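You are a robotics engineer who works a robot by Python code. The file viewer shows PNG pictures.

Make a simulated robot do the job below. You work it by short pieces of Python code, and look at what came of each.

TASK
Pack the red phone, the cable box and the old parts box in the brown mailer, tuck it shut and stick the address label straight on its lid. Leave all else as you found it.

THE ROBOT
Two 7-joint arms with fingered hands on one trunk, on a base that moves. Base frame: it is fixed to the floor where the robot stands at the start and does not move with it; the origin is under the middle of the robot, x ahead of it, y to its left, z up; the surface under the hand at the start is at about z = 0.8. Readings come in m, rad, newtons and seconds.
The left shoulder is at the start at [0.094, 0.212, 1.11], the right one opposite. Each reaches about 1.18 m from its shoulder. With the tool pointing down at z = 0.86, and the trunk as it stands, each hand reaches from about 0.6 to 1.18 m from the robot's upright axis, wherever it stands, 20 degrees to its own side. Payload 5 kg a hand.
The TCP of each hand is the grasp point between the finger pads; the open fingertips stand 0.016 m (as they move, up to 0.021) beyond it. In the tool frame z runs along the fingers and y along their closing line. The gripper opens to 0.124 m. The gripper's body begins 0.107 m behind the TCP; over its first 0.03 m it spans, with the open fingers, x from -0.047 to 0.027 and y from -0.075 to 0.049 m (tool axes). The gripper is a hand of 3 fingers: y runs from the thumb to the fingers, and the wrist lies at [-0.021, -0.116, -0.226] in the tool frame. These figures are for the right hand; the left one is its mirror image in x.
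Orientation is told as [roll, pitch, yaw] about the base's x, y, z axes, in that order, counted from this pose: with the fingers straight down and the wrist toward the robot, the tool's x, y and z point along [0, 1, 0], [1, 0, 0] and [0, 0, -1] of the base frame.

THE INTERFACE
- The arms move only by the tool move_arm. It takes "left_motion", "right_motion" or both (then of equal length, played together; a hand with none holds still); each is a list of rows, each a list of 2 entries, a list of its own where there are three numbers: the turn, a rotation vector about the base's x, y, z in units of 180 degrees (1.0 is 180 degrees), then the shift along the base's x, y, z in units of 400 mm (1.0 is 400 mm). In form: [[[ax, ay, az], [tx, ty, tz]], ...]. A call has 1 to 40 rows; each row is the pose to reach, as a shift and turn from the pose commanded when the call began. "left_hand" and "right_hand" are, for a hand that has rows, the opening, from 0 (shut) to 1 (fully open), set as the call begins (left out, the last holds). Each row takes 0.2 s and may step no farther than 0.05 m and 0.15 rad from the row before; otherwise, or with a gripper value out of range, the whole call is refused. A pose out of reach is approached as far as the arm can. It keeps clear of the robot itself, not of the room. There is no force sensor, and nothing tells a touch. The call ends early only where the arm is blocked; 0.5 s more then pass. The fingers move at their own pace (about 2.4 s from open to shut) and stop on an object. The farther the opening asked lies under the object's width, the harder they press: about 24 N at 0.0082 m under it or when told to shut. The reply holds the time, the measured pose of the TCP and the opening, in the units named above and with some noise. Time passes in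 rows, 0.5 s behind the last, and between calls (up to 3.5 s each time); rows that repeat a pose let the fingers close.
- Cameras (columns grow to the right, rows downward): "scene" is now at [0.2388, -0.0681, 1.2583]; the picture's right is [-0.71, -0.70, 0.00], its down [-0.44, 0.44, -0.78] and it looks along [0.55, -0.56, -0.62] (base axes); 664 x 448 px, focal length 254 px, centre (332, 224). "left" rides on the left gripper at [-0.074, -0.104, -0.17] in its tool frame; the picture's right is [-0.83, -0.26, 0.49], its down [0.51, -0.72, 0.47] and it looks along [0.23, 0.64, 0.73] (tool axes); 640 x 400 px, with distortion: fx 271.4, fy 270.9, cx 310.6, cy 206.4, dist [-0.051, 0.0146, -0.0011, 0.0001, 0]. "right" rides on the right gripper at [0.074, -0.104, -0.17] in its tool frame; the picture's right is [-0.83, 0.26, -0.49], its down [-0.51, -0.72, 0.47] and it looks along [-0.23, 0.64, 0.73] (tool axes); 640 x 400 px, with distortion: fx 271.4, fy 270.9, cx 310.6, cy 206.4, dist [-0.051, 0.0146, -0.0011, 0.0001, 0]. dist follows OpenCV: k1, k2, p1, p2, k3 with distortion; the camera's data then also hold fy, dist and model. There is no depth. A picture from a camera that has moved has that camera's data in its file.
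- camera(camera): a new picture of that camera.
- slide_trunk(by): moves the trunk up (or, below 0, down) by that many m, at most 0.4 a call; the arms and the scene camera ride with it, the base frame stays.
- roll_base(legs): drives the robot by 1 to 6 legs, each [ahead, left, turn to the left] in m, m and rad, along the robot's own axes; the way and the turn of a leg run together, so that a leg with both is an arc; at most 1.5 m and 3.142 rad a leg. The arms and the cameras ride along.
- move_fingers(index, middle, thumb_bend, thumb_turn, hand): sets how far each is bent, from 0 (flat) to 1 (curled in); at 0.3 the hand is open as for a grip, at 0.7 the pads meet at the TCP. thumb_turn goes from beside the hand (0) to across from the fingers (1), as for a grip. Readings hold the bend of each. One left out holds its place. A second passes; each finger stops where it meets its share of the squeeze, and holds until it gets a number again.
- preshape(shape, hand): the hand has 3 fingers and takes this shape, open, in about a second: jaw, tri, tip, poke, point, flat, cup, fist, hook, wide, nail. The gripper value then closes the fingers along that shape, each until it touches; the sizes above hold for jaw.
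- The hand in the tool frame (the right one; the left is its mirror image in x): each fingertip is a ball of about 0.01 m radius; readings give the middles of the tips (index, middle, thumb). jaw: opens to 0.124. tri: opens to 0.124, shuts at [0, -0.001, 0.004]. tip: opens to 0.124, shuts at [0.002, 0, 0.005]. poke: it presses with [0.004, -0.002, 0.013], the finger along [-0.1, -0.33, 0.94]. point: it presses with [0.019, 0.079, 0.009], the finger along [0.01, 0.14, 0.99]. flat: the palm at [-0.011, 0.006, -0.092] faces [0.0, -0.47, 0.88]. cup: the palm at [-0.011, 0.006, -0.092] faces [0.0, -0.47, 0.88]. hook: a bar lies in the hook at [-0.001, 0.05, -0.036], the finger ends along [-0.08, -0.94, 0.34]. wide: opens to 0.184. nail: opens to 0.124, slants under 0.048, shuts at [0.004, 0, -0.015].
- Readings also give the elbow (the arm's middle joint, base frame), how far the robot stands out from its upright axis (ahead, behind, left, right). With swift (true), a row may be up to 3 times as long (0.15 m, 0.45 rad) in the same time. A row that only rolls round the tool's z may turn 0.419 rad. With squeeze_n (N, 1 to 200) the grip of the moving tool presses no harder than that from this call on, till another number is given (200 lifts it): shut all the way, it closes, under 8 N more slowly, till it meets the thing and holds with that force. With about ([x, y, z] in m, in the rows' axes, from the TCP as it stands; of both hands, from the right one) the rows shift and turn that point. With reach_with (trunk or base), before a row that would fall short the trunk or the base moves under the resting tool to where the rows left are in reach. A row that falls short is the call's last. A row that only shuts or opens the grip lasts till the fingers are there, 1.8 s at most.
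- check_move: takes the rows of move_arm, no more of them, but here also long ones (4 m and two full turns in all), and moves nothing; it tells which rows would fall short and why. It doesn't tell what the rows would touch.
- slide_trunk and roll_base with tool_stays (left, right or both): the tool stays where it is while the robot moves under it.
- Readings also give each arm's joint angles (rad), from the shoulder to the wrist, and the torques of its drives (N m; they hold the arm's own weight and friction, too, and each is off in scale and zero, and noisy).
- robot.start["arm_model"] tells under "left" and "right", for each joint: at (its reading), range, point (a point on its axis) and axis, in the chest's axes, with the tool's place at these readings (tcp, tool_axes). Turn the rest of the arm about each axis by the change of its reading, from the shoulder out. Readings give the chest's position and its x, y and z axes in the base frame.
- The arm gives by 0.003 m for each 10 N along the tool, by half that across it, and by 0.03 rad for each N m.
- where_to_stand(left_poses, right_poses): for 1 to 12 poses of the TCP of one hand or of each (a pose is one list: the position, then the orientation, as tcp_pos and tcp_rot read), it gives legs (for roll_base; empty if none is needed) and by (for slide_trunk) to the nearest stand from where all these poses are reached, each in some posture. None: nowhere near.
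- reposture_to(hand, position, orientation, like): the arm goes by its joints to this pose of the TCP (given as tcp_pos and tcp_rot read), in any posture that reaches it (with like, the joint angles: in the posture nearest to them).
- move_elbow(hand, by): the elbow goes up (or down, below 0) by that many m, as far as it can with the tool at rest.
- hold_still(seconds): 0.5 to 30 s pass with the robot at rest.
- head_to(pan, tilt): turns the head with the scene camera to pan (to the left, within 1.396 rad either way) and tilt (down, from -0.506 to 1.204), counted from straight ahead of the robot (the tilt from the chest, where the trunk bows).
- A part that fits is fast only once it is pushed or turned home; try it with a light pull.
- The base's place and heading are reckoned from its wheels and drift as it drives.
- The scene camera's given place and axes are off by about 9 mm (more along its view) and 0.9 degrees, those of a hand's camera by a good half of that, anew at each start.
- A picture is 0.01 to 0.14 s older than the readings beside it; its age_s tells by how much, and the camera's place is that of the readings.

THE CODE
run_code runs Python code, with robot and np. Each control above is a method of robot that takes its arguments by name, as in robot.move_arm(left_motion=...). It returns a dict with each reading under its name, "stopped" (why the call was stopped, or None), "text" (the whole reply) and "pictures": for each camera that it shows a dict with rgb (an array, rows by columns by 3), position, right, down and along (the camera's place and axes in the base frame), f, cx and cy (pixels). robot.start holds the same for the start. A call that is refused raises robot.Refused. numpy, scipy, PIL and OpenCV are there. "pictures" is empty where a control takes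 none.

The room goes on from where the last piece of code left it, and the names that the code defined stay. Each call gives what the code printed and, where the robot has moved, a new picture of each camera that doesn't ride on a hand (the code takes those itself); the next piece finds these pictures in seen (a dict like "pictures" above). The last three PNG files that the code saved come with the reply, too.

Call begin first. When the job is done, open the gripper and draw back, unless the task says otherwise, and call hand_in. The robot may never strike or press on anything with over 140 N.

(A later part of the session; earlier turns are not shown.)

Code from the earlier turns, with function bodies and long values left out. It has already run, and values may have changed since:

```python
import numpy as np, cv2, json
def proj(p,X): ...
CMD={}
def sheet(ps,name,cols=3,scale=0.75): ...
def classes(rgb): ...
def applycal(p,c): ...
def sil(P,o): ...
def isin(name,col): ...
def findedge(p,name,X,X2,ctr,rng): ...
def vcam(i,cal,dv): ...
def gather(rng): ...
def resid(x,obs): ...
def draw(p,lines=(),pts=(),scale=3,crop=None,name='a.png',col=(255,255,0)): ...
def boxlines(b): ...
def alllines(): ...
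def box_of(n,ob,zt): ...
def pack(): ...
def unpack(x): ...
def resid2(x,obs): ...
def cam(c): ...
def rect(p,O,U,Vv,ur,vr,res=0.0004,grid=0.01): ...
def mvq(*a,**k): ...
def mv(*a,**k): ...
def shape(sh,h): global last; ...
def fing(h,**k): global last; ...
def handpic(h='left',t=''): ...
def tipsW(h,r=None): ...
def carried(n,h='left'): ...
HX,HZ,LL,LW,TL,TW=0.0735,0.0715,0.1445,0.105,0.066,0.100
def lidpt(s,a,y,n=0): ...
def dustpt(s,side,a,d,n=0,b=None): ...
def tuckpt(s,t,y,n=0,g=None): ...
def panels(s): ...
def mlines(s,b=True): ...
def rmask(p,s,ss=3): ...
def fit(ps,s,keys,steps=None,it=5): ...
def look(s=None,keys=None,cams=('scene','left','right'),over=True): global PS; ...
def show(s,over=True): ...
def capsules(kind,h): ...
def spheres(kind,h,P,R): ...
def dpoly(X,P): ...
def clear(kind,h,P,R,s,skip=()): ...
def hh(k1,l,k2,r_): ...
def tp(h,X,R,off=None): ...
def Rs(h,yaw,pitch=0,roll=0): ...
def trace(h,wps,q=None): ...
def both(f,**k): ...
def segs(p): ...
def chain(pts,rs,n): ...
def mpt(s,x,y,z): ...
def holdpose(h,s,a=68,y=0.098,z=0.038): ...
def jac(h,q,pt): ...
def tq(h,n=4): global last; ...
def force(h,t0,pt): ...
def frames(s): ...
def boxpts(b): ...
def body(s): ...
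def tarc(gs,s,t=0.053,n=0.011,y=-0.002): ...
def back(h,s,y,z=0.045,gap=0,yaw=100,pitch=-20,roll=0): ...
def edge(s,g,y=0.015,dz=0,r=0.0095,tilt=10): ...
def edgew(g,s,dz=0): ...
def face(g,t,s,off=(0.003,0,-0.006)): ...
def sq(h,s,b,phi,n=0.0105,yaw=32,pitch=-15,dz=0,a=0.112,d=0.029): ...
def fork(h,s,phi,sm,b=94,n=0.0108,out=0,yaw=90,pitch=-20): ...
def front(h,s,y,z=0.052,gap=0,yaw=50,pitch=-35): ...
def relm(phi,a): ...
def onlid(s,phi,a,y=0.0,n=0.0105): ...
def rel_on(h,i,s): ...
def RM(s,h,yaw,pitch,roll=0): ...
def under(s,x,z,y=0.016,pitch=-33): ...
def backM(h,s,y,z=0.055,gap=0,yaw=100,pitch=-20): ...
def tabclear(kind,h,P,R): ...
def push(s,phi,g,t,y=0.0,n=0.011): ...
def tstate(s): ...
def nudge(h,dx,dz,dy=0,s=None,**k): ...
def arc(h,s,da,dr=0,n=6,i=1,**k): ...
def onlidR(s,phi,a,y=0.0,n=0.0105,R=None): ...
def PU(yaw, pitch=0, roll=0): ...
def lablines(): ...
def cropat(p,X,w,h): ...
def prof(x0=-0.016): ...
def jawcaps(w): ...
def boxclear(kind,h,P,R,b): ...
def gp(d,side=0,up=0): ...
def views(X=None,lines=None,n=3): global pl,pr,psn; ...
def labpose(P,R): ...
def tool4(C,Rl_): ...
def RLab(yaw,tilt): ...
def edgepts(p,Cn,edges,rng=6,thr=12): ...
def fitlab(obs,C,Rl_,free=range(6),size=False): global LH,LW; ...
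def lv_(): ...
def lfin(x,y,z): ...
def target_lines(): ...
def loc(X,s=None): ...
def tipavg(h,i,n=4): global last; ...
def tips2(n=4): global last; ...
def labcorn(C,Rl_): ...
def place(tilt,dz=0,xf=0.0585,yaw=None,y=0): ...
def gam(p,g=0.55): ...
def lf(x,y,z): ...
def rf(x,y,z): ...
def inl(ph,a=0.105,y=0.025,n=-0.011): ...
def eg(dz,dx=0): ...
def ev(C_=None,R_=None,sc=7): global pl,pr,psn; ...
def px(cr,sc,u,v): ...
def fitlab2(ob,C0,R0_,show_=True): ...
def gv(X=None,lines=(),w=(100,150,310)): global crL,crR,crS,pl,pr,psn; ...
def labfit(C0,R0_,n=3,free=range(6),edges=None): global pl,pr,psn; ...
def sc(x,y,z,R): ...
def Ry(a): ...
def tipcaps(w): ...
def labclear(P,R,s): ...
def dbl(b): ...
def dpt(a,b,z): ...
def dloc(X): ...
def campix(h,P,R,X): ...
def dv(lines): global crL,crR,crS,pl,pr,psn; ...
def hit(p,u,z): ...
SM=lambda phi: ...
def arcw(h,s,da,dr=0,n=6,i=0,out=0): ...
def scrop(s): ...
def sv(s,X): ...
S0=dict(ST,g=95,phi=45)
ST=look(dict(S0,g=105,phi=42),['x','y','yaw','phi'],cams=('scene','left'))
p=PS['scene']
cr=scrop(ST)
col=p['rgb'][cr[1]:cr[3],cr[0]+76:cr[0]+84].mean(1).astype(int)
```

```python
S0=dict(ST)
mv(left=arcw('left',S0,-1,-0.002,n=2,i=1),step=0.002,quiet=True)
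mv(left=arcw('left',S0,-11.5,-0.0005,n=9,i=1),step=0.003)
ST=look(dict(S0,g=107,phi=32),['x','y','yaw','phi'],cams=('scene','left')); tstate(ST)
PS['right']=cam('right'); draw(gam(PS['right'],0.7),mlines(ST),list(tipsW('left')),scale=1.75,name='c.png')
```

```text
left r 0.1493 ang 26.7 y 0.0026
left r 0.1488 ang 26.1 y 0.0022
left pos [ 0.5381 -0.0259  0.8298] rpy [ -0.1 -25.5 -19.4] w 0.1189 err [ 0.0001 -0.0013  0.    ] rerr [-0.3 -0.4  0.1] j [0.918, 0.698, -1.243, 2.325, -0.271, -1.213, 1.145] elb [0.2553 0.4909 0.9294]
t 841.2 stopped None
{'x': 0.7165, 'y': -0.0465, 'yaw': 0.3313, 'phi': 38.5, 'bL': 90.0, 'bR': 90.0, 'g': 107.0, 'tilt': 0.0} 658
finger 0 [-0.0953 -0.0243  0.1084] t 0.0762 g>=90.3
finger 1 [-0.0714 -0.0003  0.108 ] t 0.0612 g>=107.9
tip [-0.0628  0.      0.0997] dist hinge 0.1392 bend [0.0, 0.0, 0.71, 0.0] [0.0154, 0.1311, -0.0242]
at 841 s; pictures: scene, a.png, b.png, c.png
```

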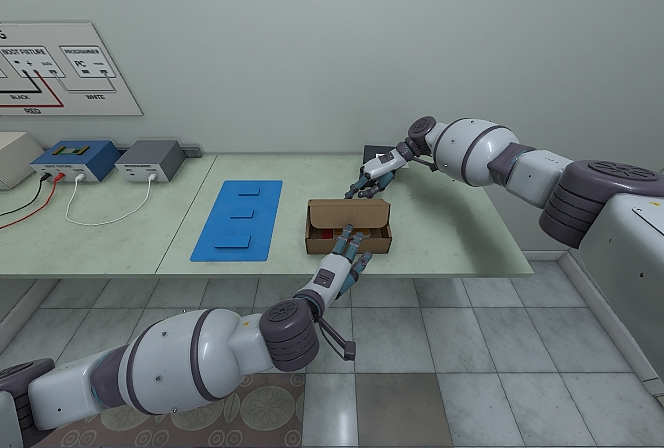

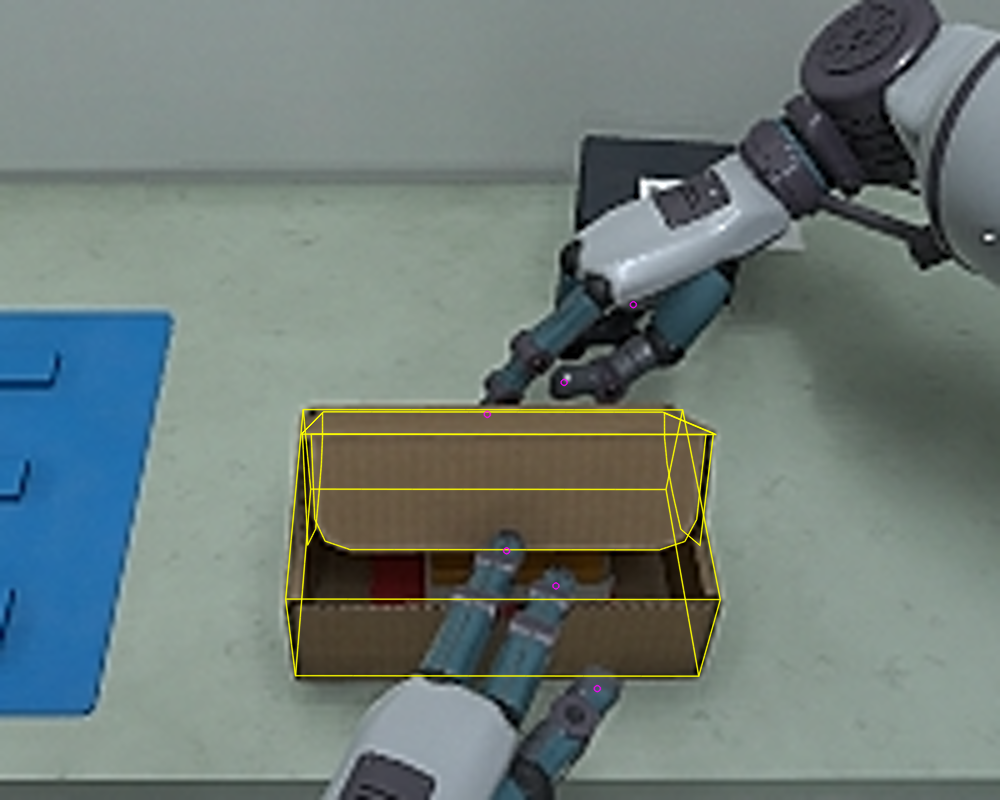

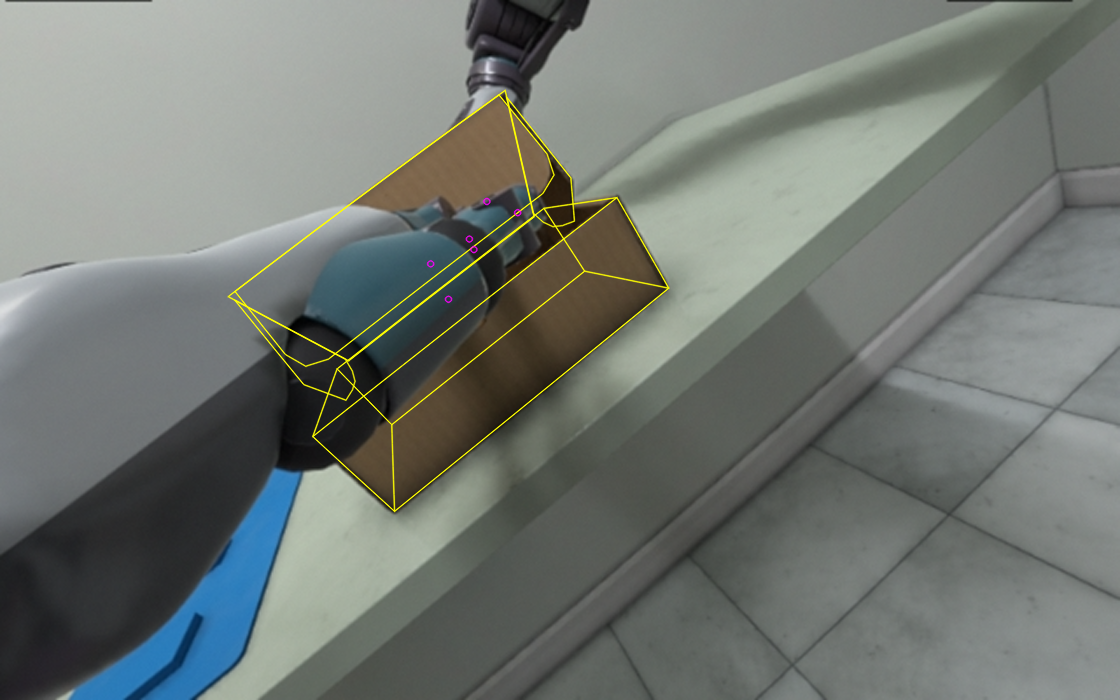

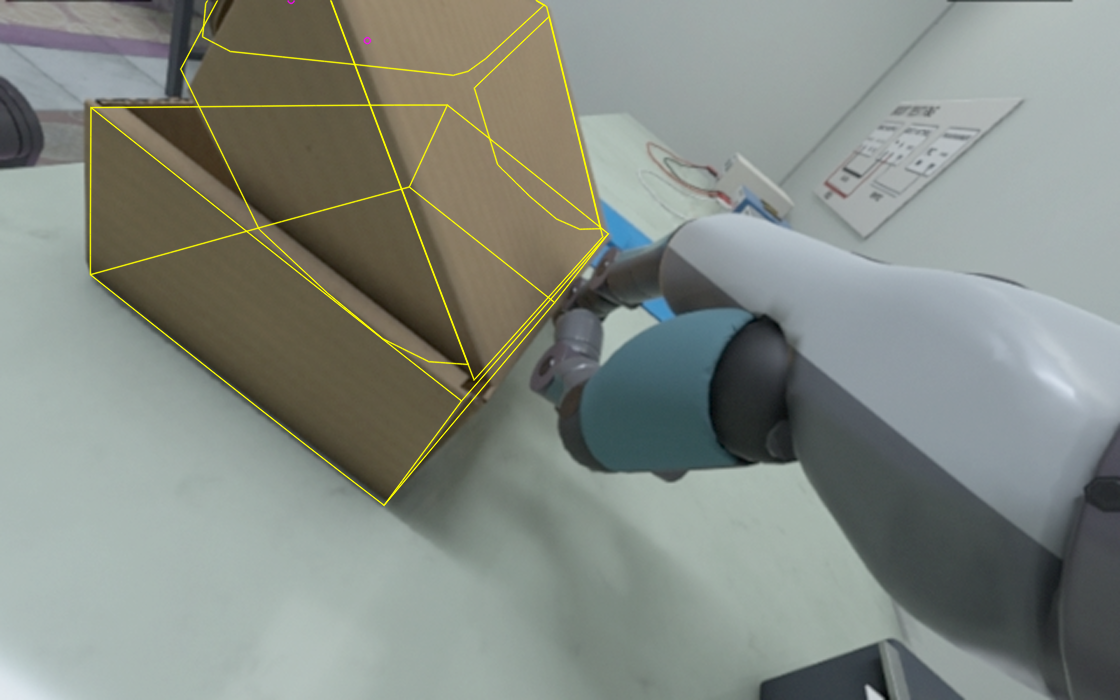

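```python
S0=dict(ST)
nudge('left',-0.028,0.012,step=0.003)
w=[backM('right',S0,0.0,0.058,0.012,102,-15),backM('right',S0,-0.03,0.17,0.012,100,-12),tp('right',mpt(S0,0.02,-0.2,0.18),Rs('right',90,-18)),tp('right',mpt(S0,0.0,-0.19,0.11),Rs('right',90,-22))]
for a in w: print(clear('point','right',*a,dict(S0,phi=43)),hh('flat',CMD['left'],'point',a),tabclear('point','right',*a))
mv(right=w,step=0.03)
ST=look(dict(S0,phi=41,g=92),['x','y','yaw','phi','g'])
draw(gam(PS['right'],0.7),[l for g in (85,95) for l in mlines(dict(ST,g=g),False)[3:]],[],scale=5,crop=cropat(PS['right'],tuckpt(ST,0.03,-0.06),200,160),name='b.png')
```

```text
left pos [ 0.51   -0.0253  0.8412] rpy [ -0.2 -24.9 -19.5] w 0.1189 err [-0.0001 -0.0006 -0.0006] rerr [-0.1  0.1  0. ] j [0.897, 0.703, -1.257, 2.389, -0.29, -1.272, 1.14] elb [0.2477 0.4961 0.9262]
t 843.9 stopped None
{'lid': (13, 'idx1'), 'wB': (11, 'idx2')} (182, 'mid2', 'idx0') (49, 'idx2')
{} (185, 'mid2', 'idx2') (161, 'idx2')
{} (215, 'idx2', 'idx2') (171, 'idx2')
{} (187, 'idx2', 'idx2') (100, 'th1')
right pos [ 0.7368 -0.3079  0.882 ] rpy [  0.  -21.8  89.9] w 0.0001 err [0.0002 0.0009 0.0012] rerr [-0.2  0.  -0.1] j [1.639, 0.991, -1.487, 1.285, 2.525, -1.176, -1.649] elb [ 0.3441 -0.5972  1.1664]
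t 847.6 stopped None
{'x': 0.7163, 'y': -0.0465, 'yaw': 0.7063, 'phi': 40.0, 'bL': 90.0, 'bR': 90.0, 'g': 92.0, 'tilt': 0.0} 645
at 848 s; pictures: scene, a.png, c.png, b.png
```

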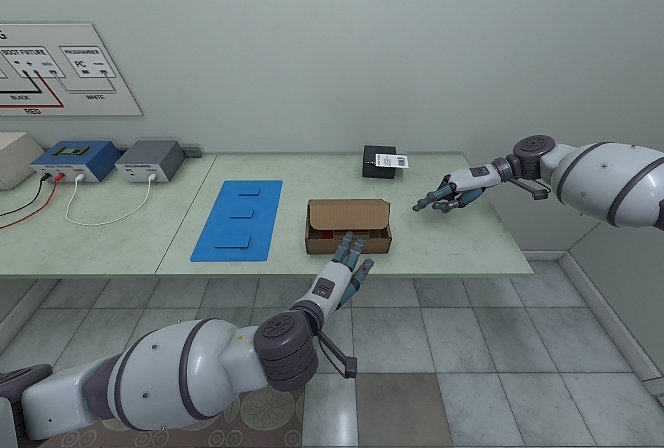

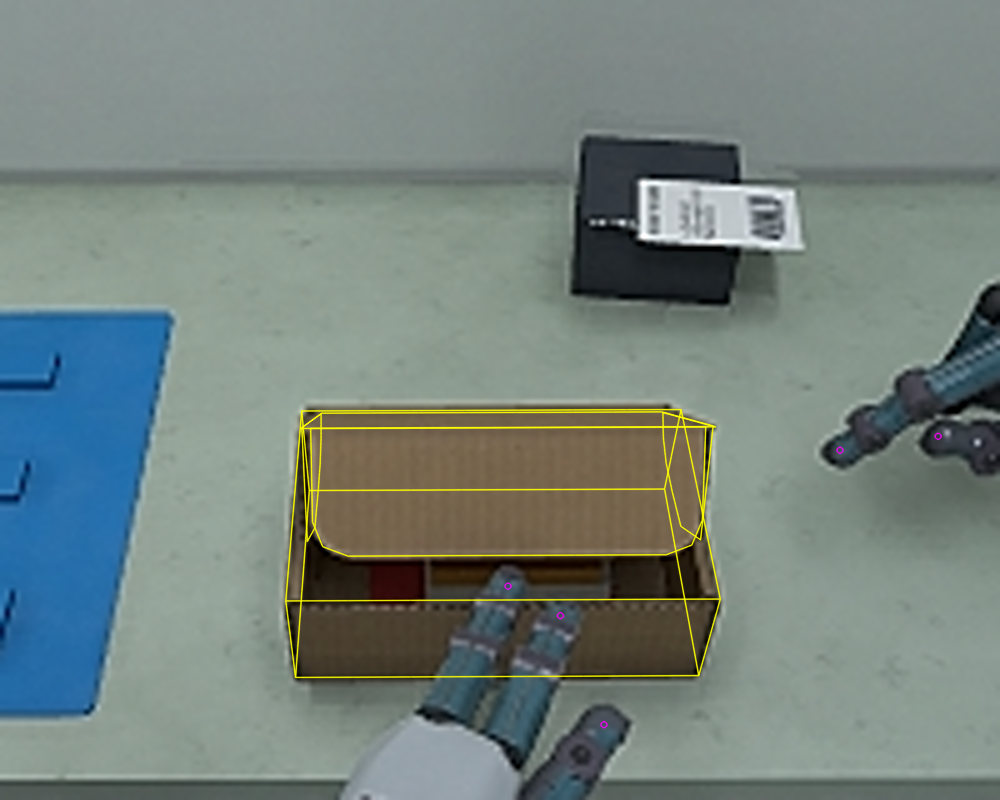

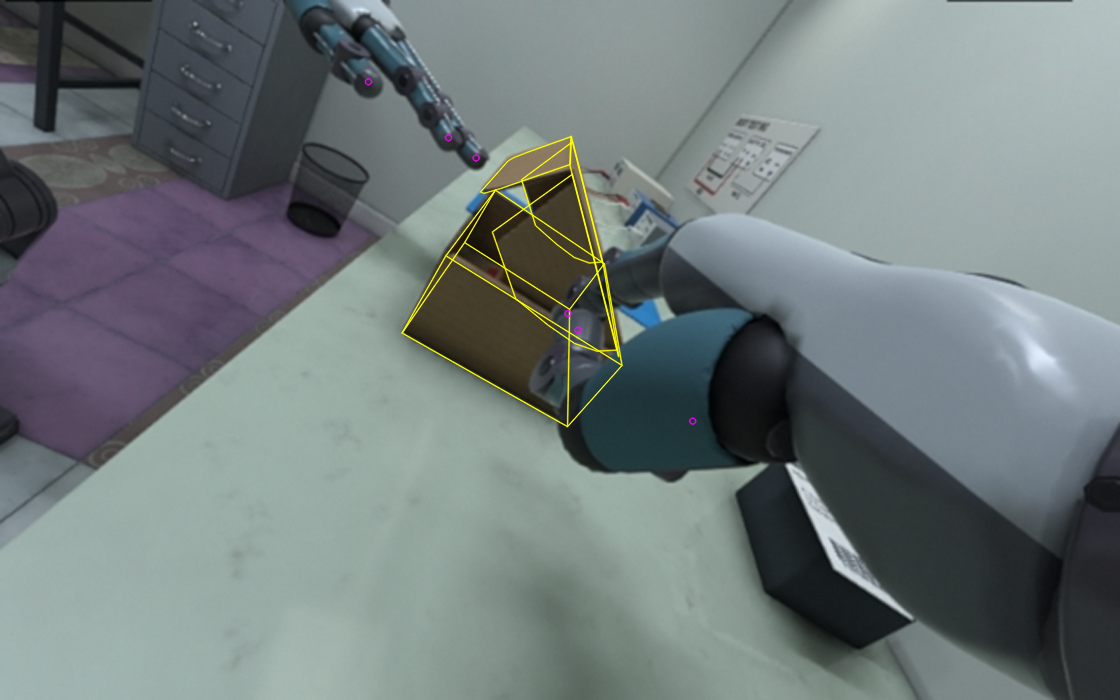

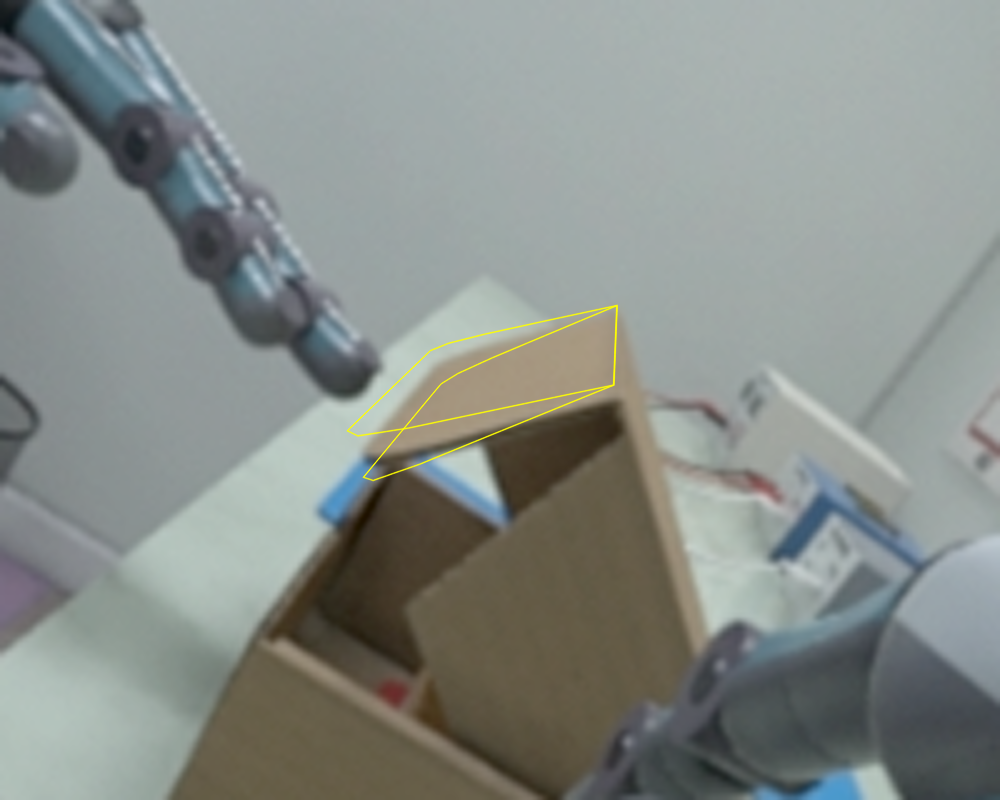

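```python
S0=dict(ST,x=0.7148,y=-0.0465,yaw=0.6,phi=40.3,g=87)
RR=RM(S0,'right',95,-8); RP=RM(S0,'left',20,-25)
A_=0.075
w=[tp('right',mpt(S0,0.03,-0.17,0.19),Rs('right',92,-15)),onlidR(S0,40.3,A_,y=-0.005,n=0.05),onlidR(S0,40.3,A_,y=-0.005,n=0.018)]
for a in w: print(clear('point','right',*a,S0),hh('flat',CMD['left'],'point',a))
print(clear('point','right',*onlidR(S0,23,A_,y=-0.005),dict(S0,phi=23,g=106)),hh('flat',push(S0,27,106,0.047),'point',onlidR(S0,23,A_,y=-0.005)))
mv(right=w[:2],step=0.03,quiet=True); mv(right=w[2],step=0.01,quiet=True)
mv(right=[onlidR(S0,ph,A_,y=-0.005,n=0.012) for ph in (40.3,38,36,34,33)],step=0.003)
ST=look(dict(S0,phi=33),['x','y','yaw','phi'],cams=('scene','left')); tstate(ST)
```

```text
{} (202, 'idx2', 'idx2')
{} (132, 'mid2', 'idx2')
{'lid': (7, 'idx2')} (107, 'mid2', 'idx2')
{'lid': (0, 'idx2')} (66, 'mid2', 'idx2')
right pos [ 0.7607 -0.1272  0.9112] rpy [ 0.2 -8.2 95.6] w 0.0001 err [ 0.0023 -0.0009 -0.0004] rerr [ 0.2  0.2 -0. ] j [1.843, 0.752, -1.646, 1.414, 2.253, -1.026, -1.283] elb [ 0.4385 -0.5132  1.2071]
t 853.9 stopped None
{'x': 0.7153, 'y': -0.0465, 'yaw': 0.4125, 'phi': 33.0, 'bL': 90.0, 'bR': 90.0, 'g': 87.0, 'tilt': 0.0} 330
finger 0 [-0.1216 -0.0238  0.1187] t 0.0796 g>=63.9
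finger 1 [-0.0982  0.0003  0.1128] t 0.0619 g>=79.6
tip [-0.093  -0.      0.1022] dist hinge 0.1694 bend [0.0, 0.0, 0.71, 0.0] [0.0154, 0.1283, -0.0195]
at 854 s; pictures: scene, a.png, b.png
```

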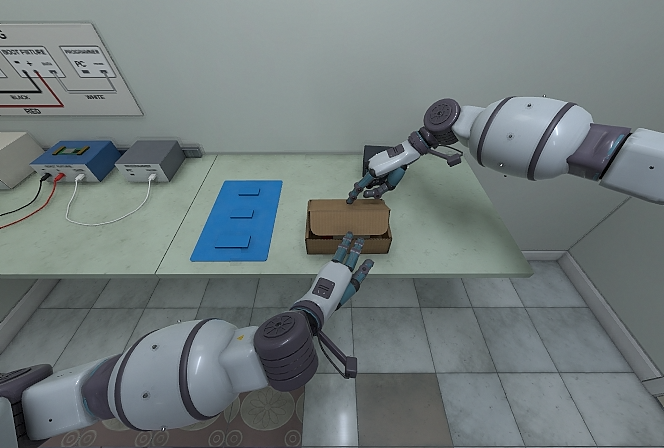

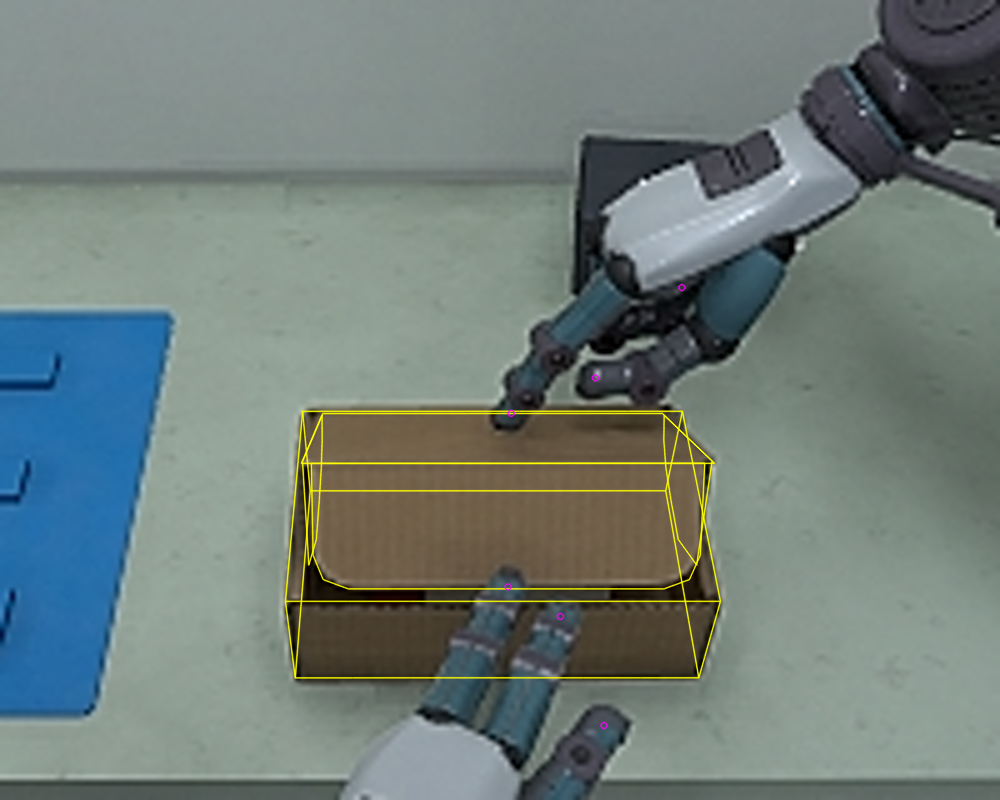

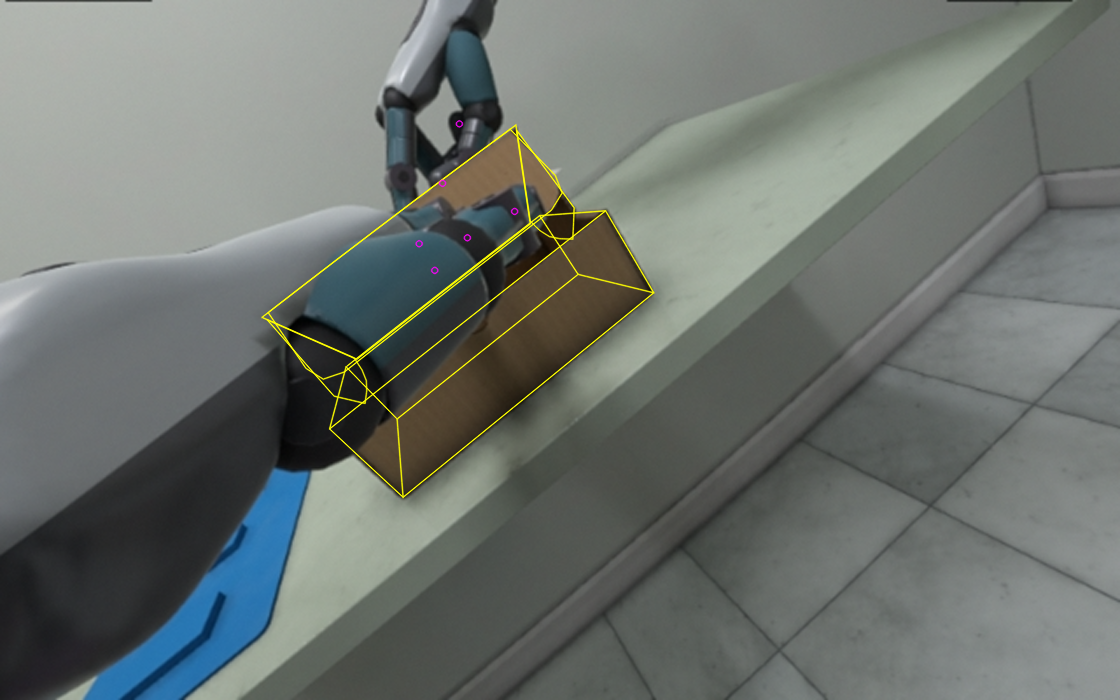

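```python
S0=dict(S0,x=0.715,phi=33)
mv(left=[push(S0,33,85,0.050,n=0.017),push(S0,33,87,0.049)]+[push(S0,33,g,0.049-(g-87)*0.00015) for g in (92,97,102,107)],step=0.003)
ST=look(dict(S0,g=106),['x','y','yaw','phi'],cams=('scene','left')); tstate(ST)
PS['right']=cam('right'); draw(gam(PS['right'],0.7),mlines(ST),list(tipsW('left')),scale=1.75,name='c.png')
```

```text
left pos [ 0.5358 -0.0257  0.8317] rpy [ -0.1 -25.3 -19.5] w 0.1189 err [-0.0009 -0.0007  0.0001] rerr [-0.2 -0.3 -0.2] j [0.92, 0.698, -1.246, 2.33, -0.267, -1.222, 1.145] elb [0.2552 0.4907 0.9322]
t 857.2 stopped None
{'x': 0.7147, 'y': -0.0455, 'yaw': 1.35, 'phi': 32.75, 'bL': 90.0, 'bR': 90.0, 'g': 106.0, 'tilt': 0.0} 607
finger 0 [-0.0962 -0.0237  0.11  ] t 0.0614 g>=82.4
finger 1 [-0.0721 -0.0009  0.1216] t 0.0353 g>=99.4
tip [-0.0741  0.      0.0891] dist hinge 0.1487 bend [0.0, 0.0, 0.71, 0.0] [0.0146, 0.1363, -0.035]
at 857 s; pictures: scene, a.png, b.png, c.png
```

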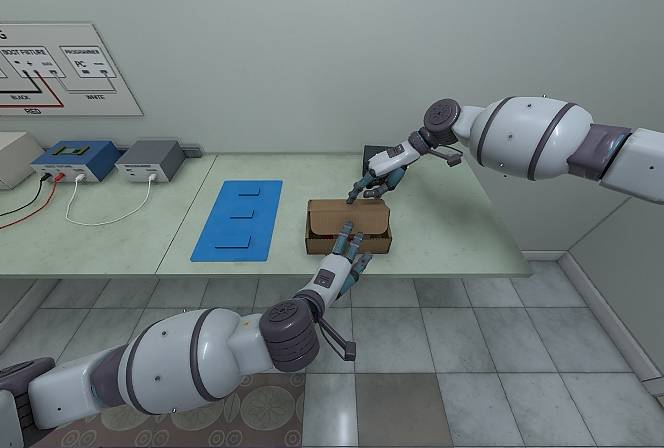

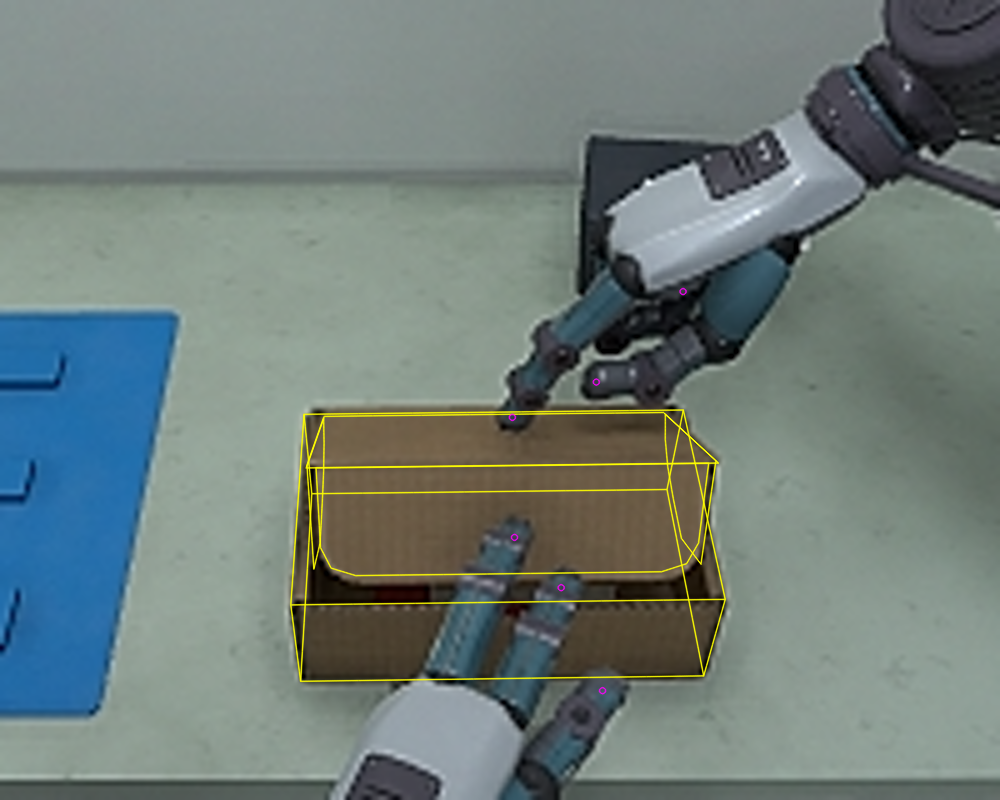

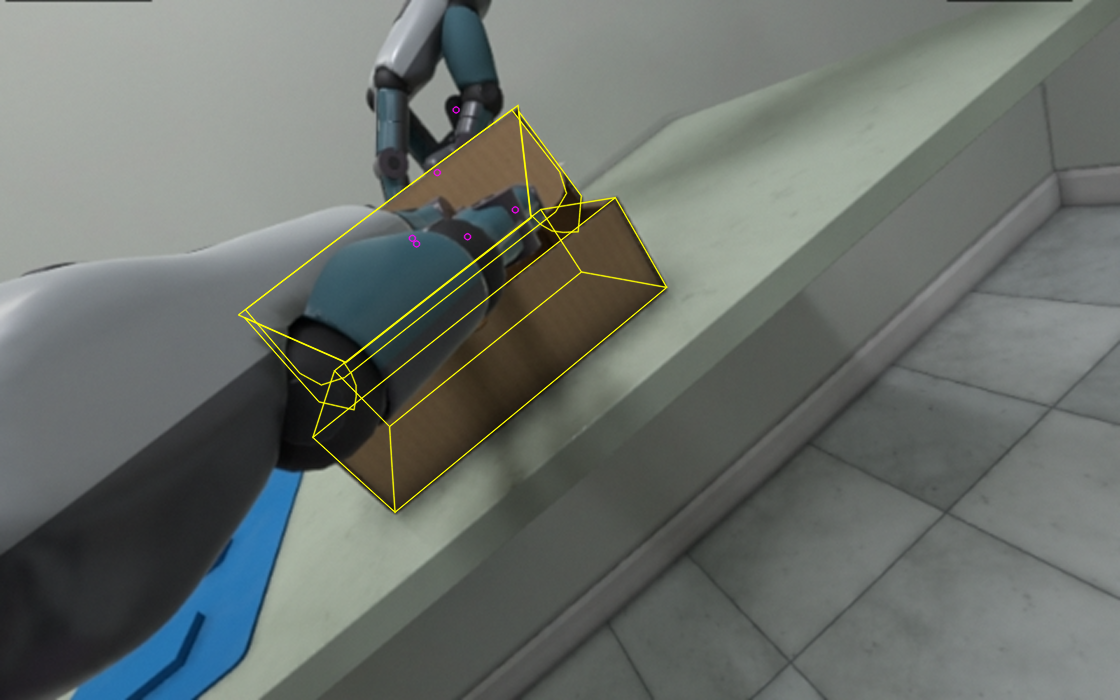

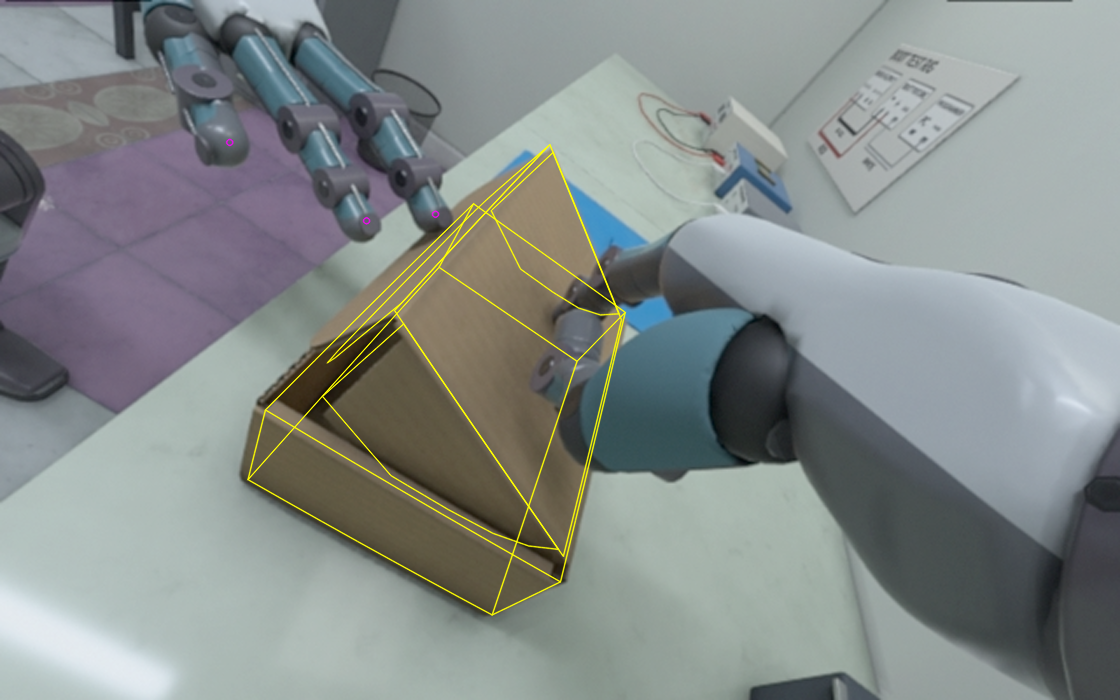

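```python
def side(s,gs=(100,108)):
    PS['right']=cam('right'); L=[l for g in gs for l in mlines(dict(s,g=g),False)[3:]]+[np.array([mpt(s,-0.072,y,0.072) for y in(-0.11,0.11)])]
    draw(gam(PS['right'],0.6),L,list(tipsW('left')),scale=5,crop=cropat(PS['right'],tuckpt(s,0.05,-0.07),200,180),name='c.png')
nudge('left',0.006,-0.007,step=0.002)
ST=look(dict(S0,g=106),['x','y','yaw','phi'],cams=('scene','left')); tstate(ST); side(ST)
```

```text
left pos [ 0.5416 -0.0275  0.8251] rpy [ -0.1 -25.4 -19.7] w 0.1189 err [-0.001  -0.0026  0.0005] rerr [-0.2 -0.4 -0.3] j [0.916, 0.696, -1.244, 2.309, -0.276, -1.199, 1.15] elb [0.2524 0.4887 0.9304]
t 858.7 stopped None
{'x': 0.72, 'y': -0.046, 'yaw': 0.3187, 'phi': 31.75, 'bL': 90.0, 'bR': 90.0, 'g': 106.0, 'tilt': 0.0} 555
finger 0 [-0.0954 -0.0268  0.1036] t 0.0627 g>=85.4
finger 1 [-0.0726 -0.0039  0.0998] t 0.0519 g>=107.7
tip [-0.0653  0.      0.0835] dist hinge 0.1394 bend [0.0, 0.01, 0.71, 0.0] [0.014, 0.129, -0.0214]
at 859 s; pictures: scene, a.png, b.png, c.png
```

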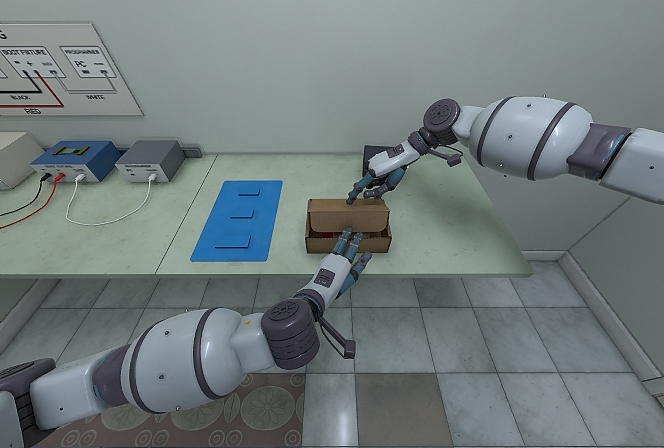

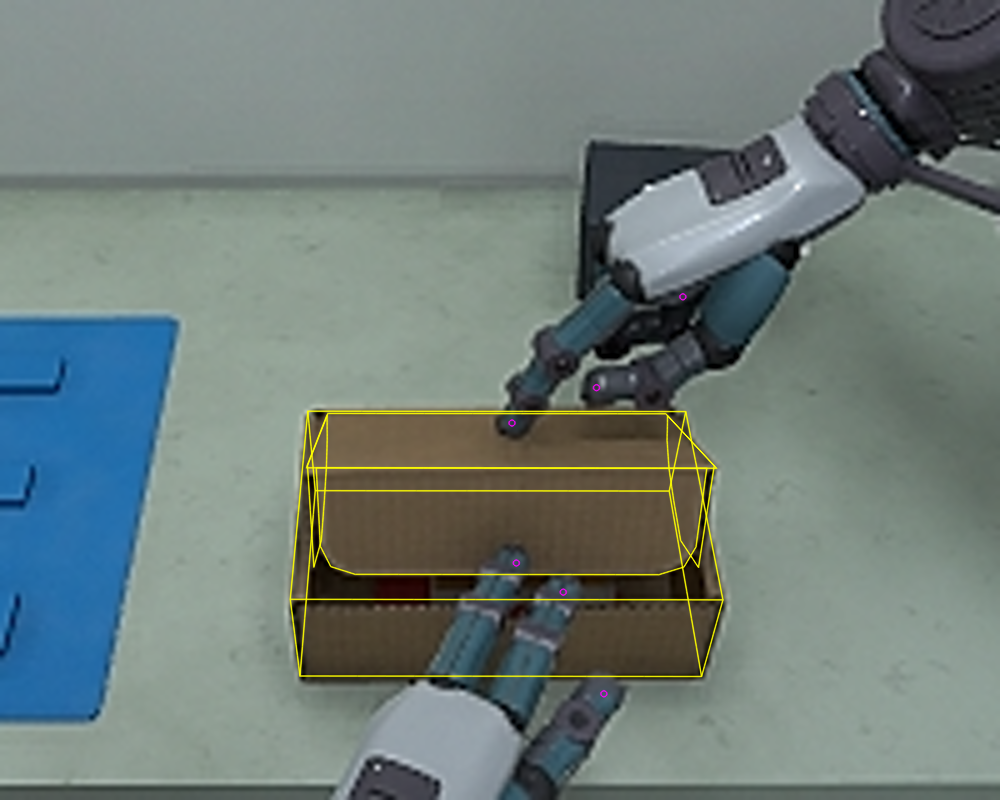

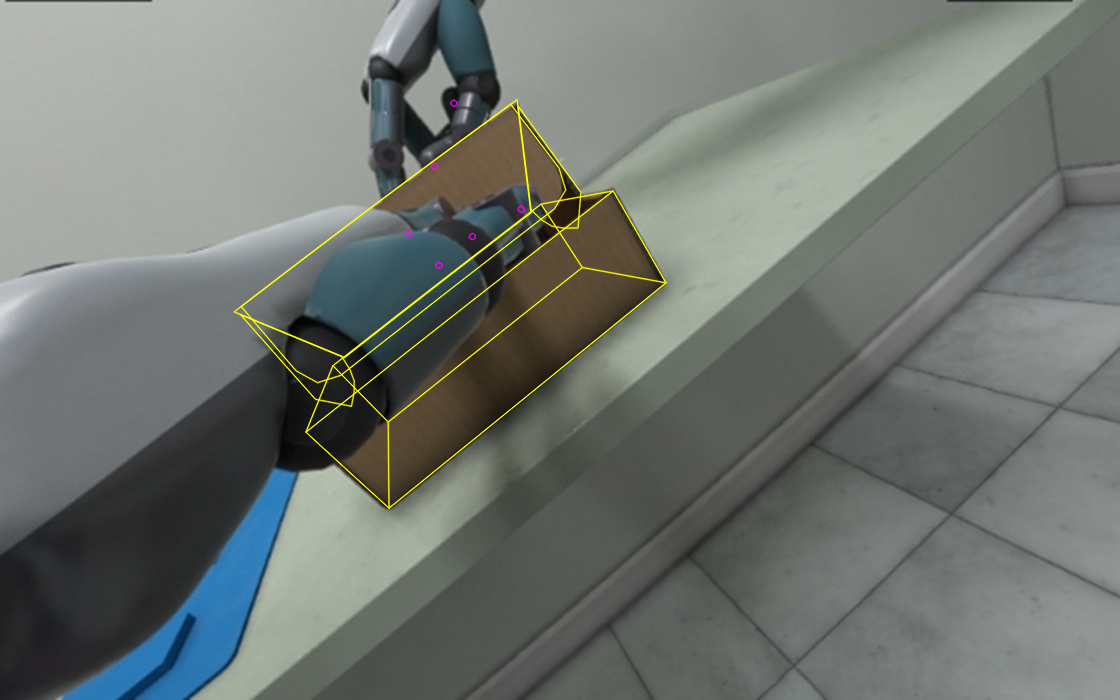

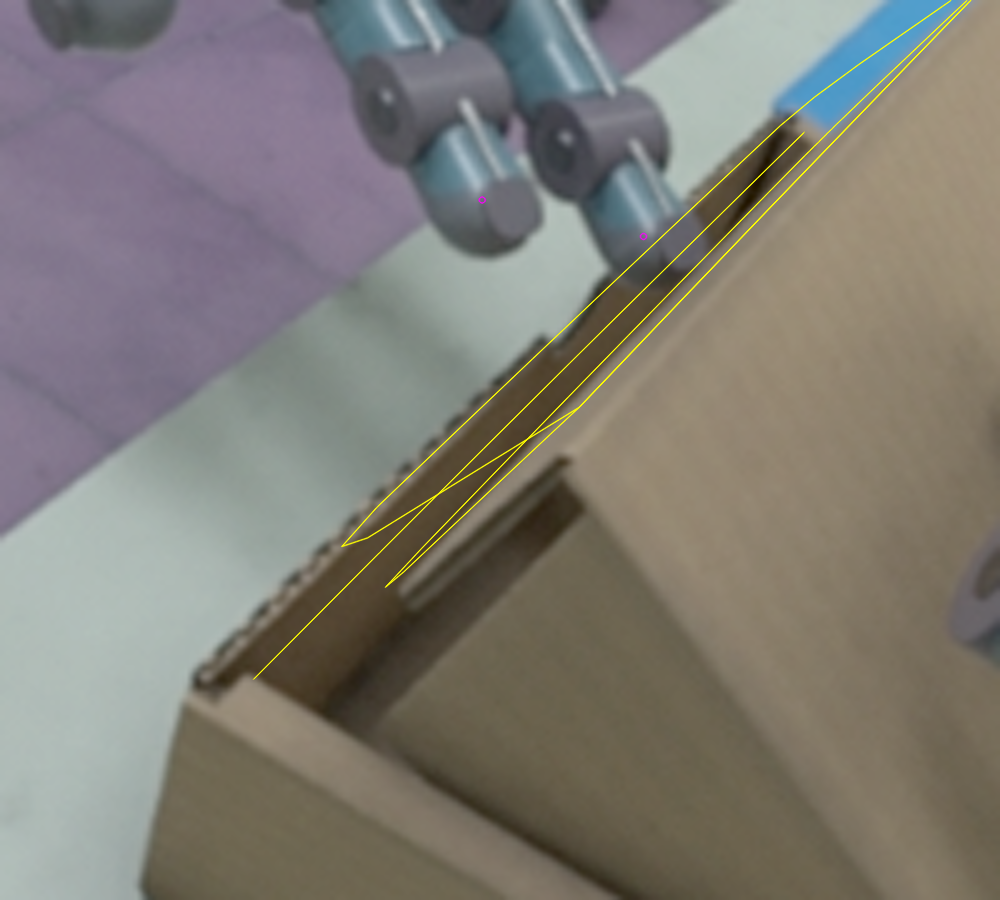

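```python
S0=dict(ST,x=0.719)
wr=arcw('right',dict(S0,x=0.722),-9.5,0.0,n=7,i=0)
PL_,RL_=CMD['left']
wl=[(PL_+np.array([-0.0015,0,-0.008])*min(1,(k+1)/5),RL_) for k in range(7)]
mv(left=wl,right=wr,step=0.003)
ST=look(dict(S0,g=106,phi=23),['x','y','yaw','phi'],cams=('scene','left')); tstate(ST); side(ST)
```

```text
right r 0.0810 ang 38.2 y -0.0042
left pos [ 0.5409 -0.0252  0.8144] rpy [ -0.1 -25.1 -19.5] w 0.1189 err [-0.0002 -0.0003 -0.0022] rerr [-0.1 -0.1 -0.1] j [0.906, 0.696, -1.246, 2.297, -0.283, -1.189, 1.154] elb [0.252  0.4881 0.9277]
right pos [ 0.7524 -0.1261  0.9006] rpy [ 0.2 -8.7 95.4] w 0.0001 err [0.0014 0.0003 0.0002] rerr [ 0.6  0.2 -0.2] j [1.824, 0.763, -1.641, 1.428, 2.248, -1.011, -1.285] elb [ 0.4323 -0.5175  1.2014]
t 860.6 stopped None
{'x': 0.7185, 'y': -0.0455, 'yaw': 0.6938, 'phi': 25.0, 'bL': 90.0, 'bR': 90.0, 'g': 106.0, 'tilt': 0.0} 585
finger 0 [-0.0942 -0.0243  0.0923] t 0.0534 g>=84.3
finger 1 [-0.0714 -0.0005  0.0908] t 0.0426 g>=111.0
tip [-0.0621  0.      0.0667] dist hinge 0.1356 bend [0.0, 0.01, 0.71, 0.0] [0.0149, 0.1296, -0.0237]
at 861 s; pictures: scene, a.png, b.png, c.png
```

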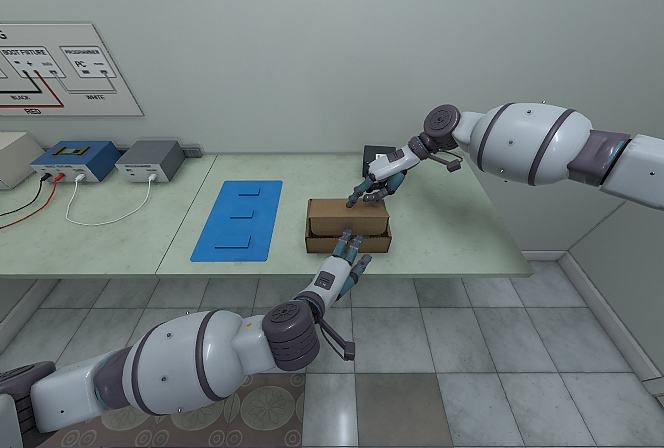

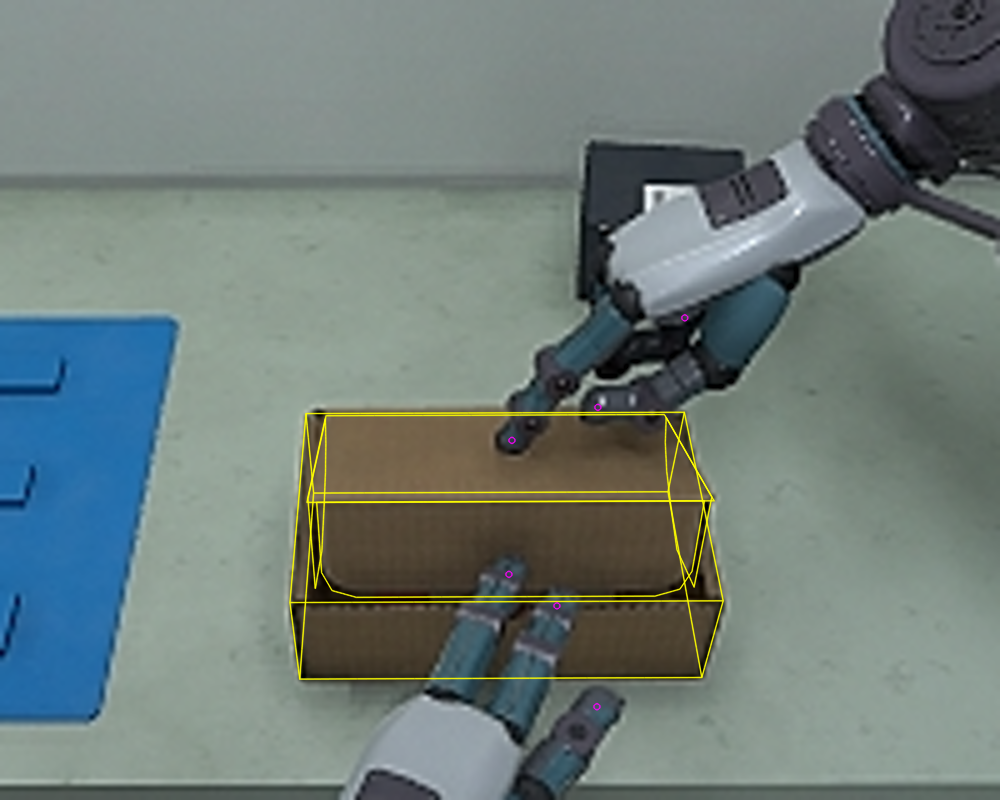

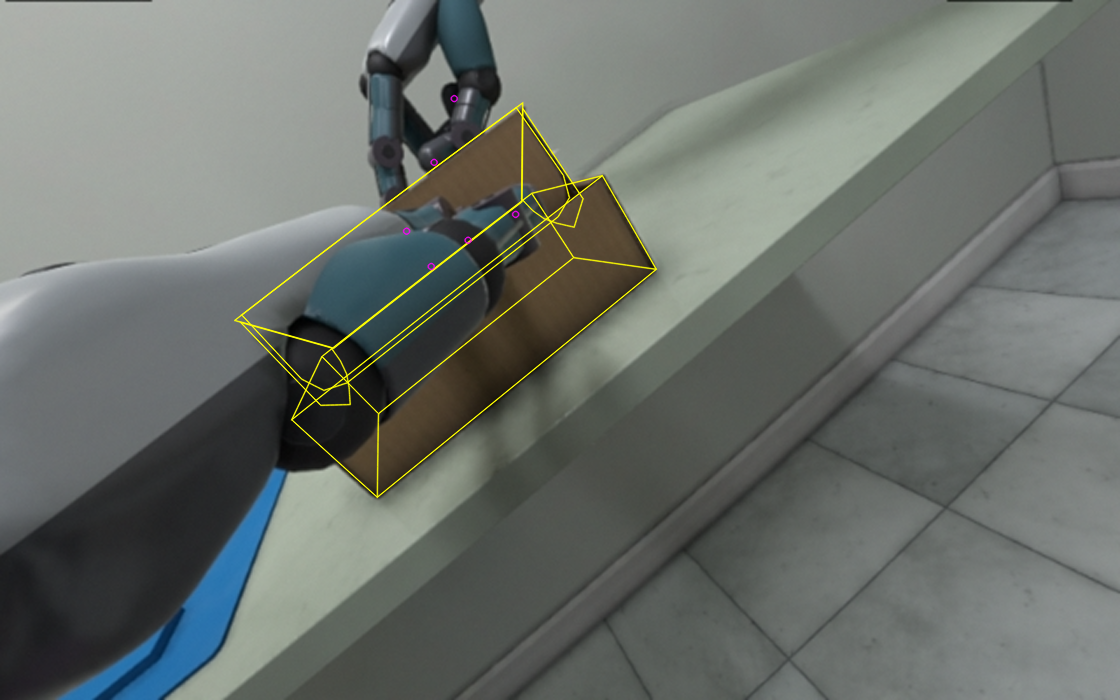

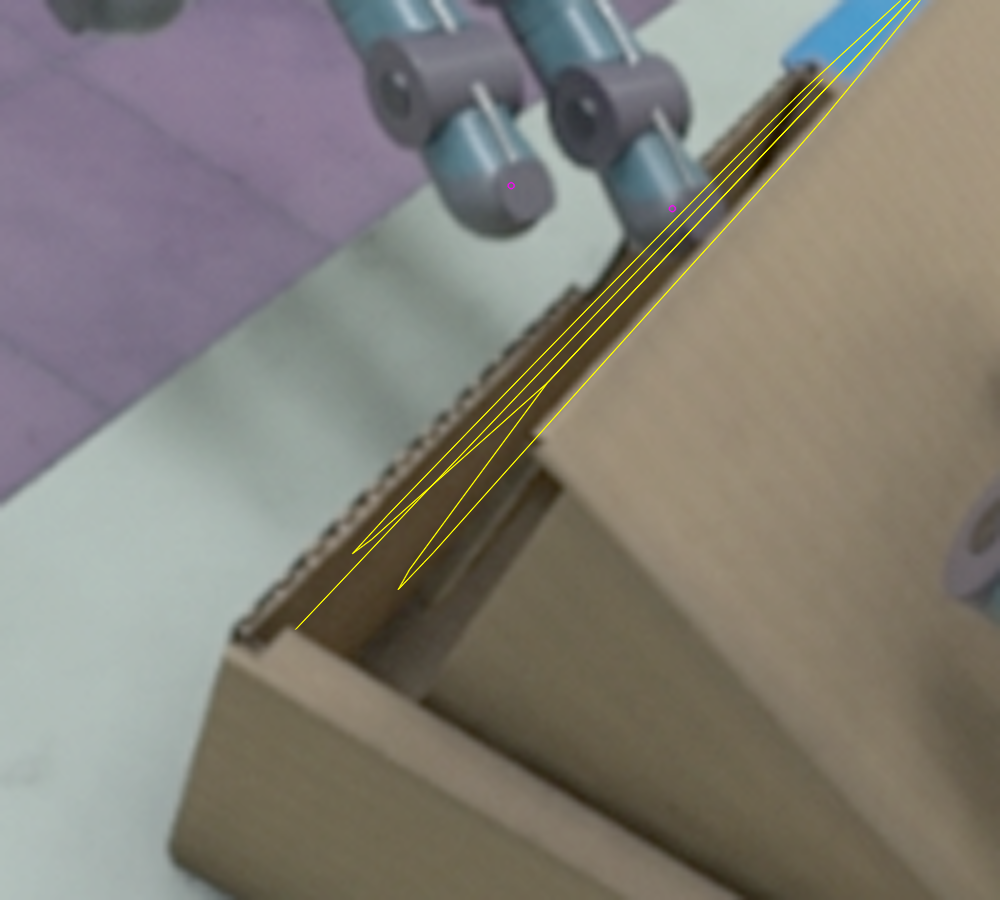

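```python
S0=dict(ST)
wr=arcw('right',dict(S0,x=0.722),-6,0.0,n=5,i=0)
PL_,RL_=CMD['left']
wl=[(PL_+np.array([-0.0011,0,0.0])*(k+1),RL_) for k in range(5)]
mv(left=wl,right=wr,step=0.003)
nudge('left',-0.016,0.002,step=0.003,quiet=True)
nudge('left',-0.025,0.025,step=0.01,quiet=True)
ST=look(dict(S0,g=100,phi=19),['x','y','yaw','phi'],cams=('scene','left')); side(ST,())
```

```text
right r 0.0796 ang 30.9 y -0.0050
left pos [ 0.5342 -0.0246  0.8153] rpy [ -0.2 -25.2 -19.5] w 0.1189 err [-0.0015  0.0002 -0.0013] rerr [-0.2 -0.1 -0.2] j [0.897, 0.7, -1.248, 2.307, -0.291, -1.192, 1.154] elb [0.2463 0.4905 0.9278]
right pos [ 0.7485 -0.1261  0.8956] rpy [ 0.1 -8.5 95.3] w 0.0001 err [0.0014 0.0004 0.0026] rerr [ 0.5  0.1 -0.3] j [1.813, 0.766, -1.641, 1.438, 2.239, -1.0, -1.285] elb [ 0.4295 -0.5205  1.1972]
t 862.1 stopped None
{'x': 0.7193, 'y': -0.0462, 'yaw': 0.5063, 'phi': 17.25, 'bL': 90.0, 'bR': 90.0, 'g': 100.0, 'tilt': 0.0} 73
at 865 s; pictures: scene, a.png, b.png, c.png
```

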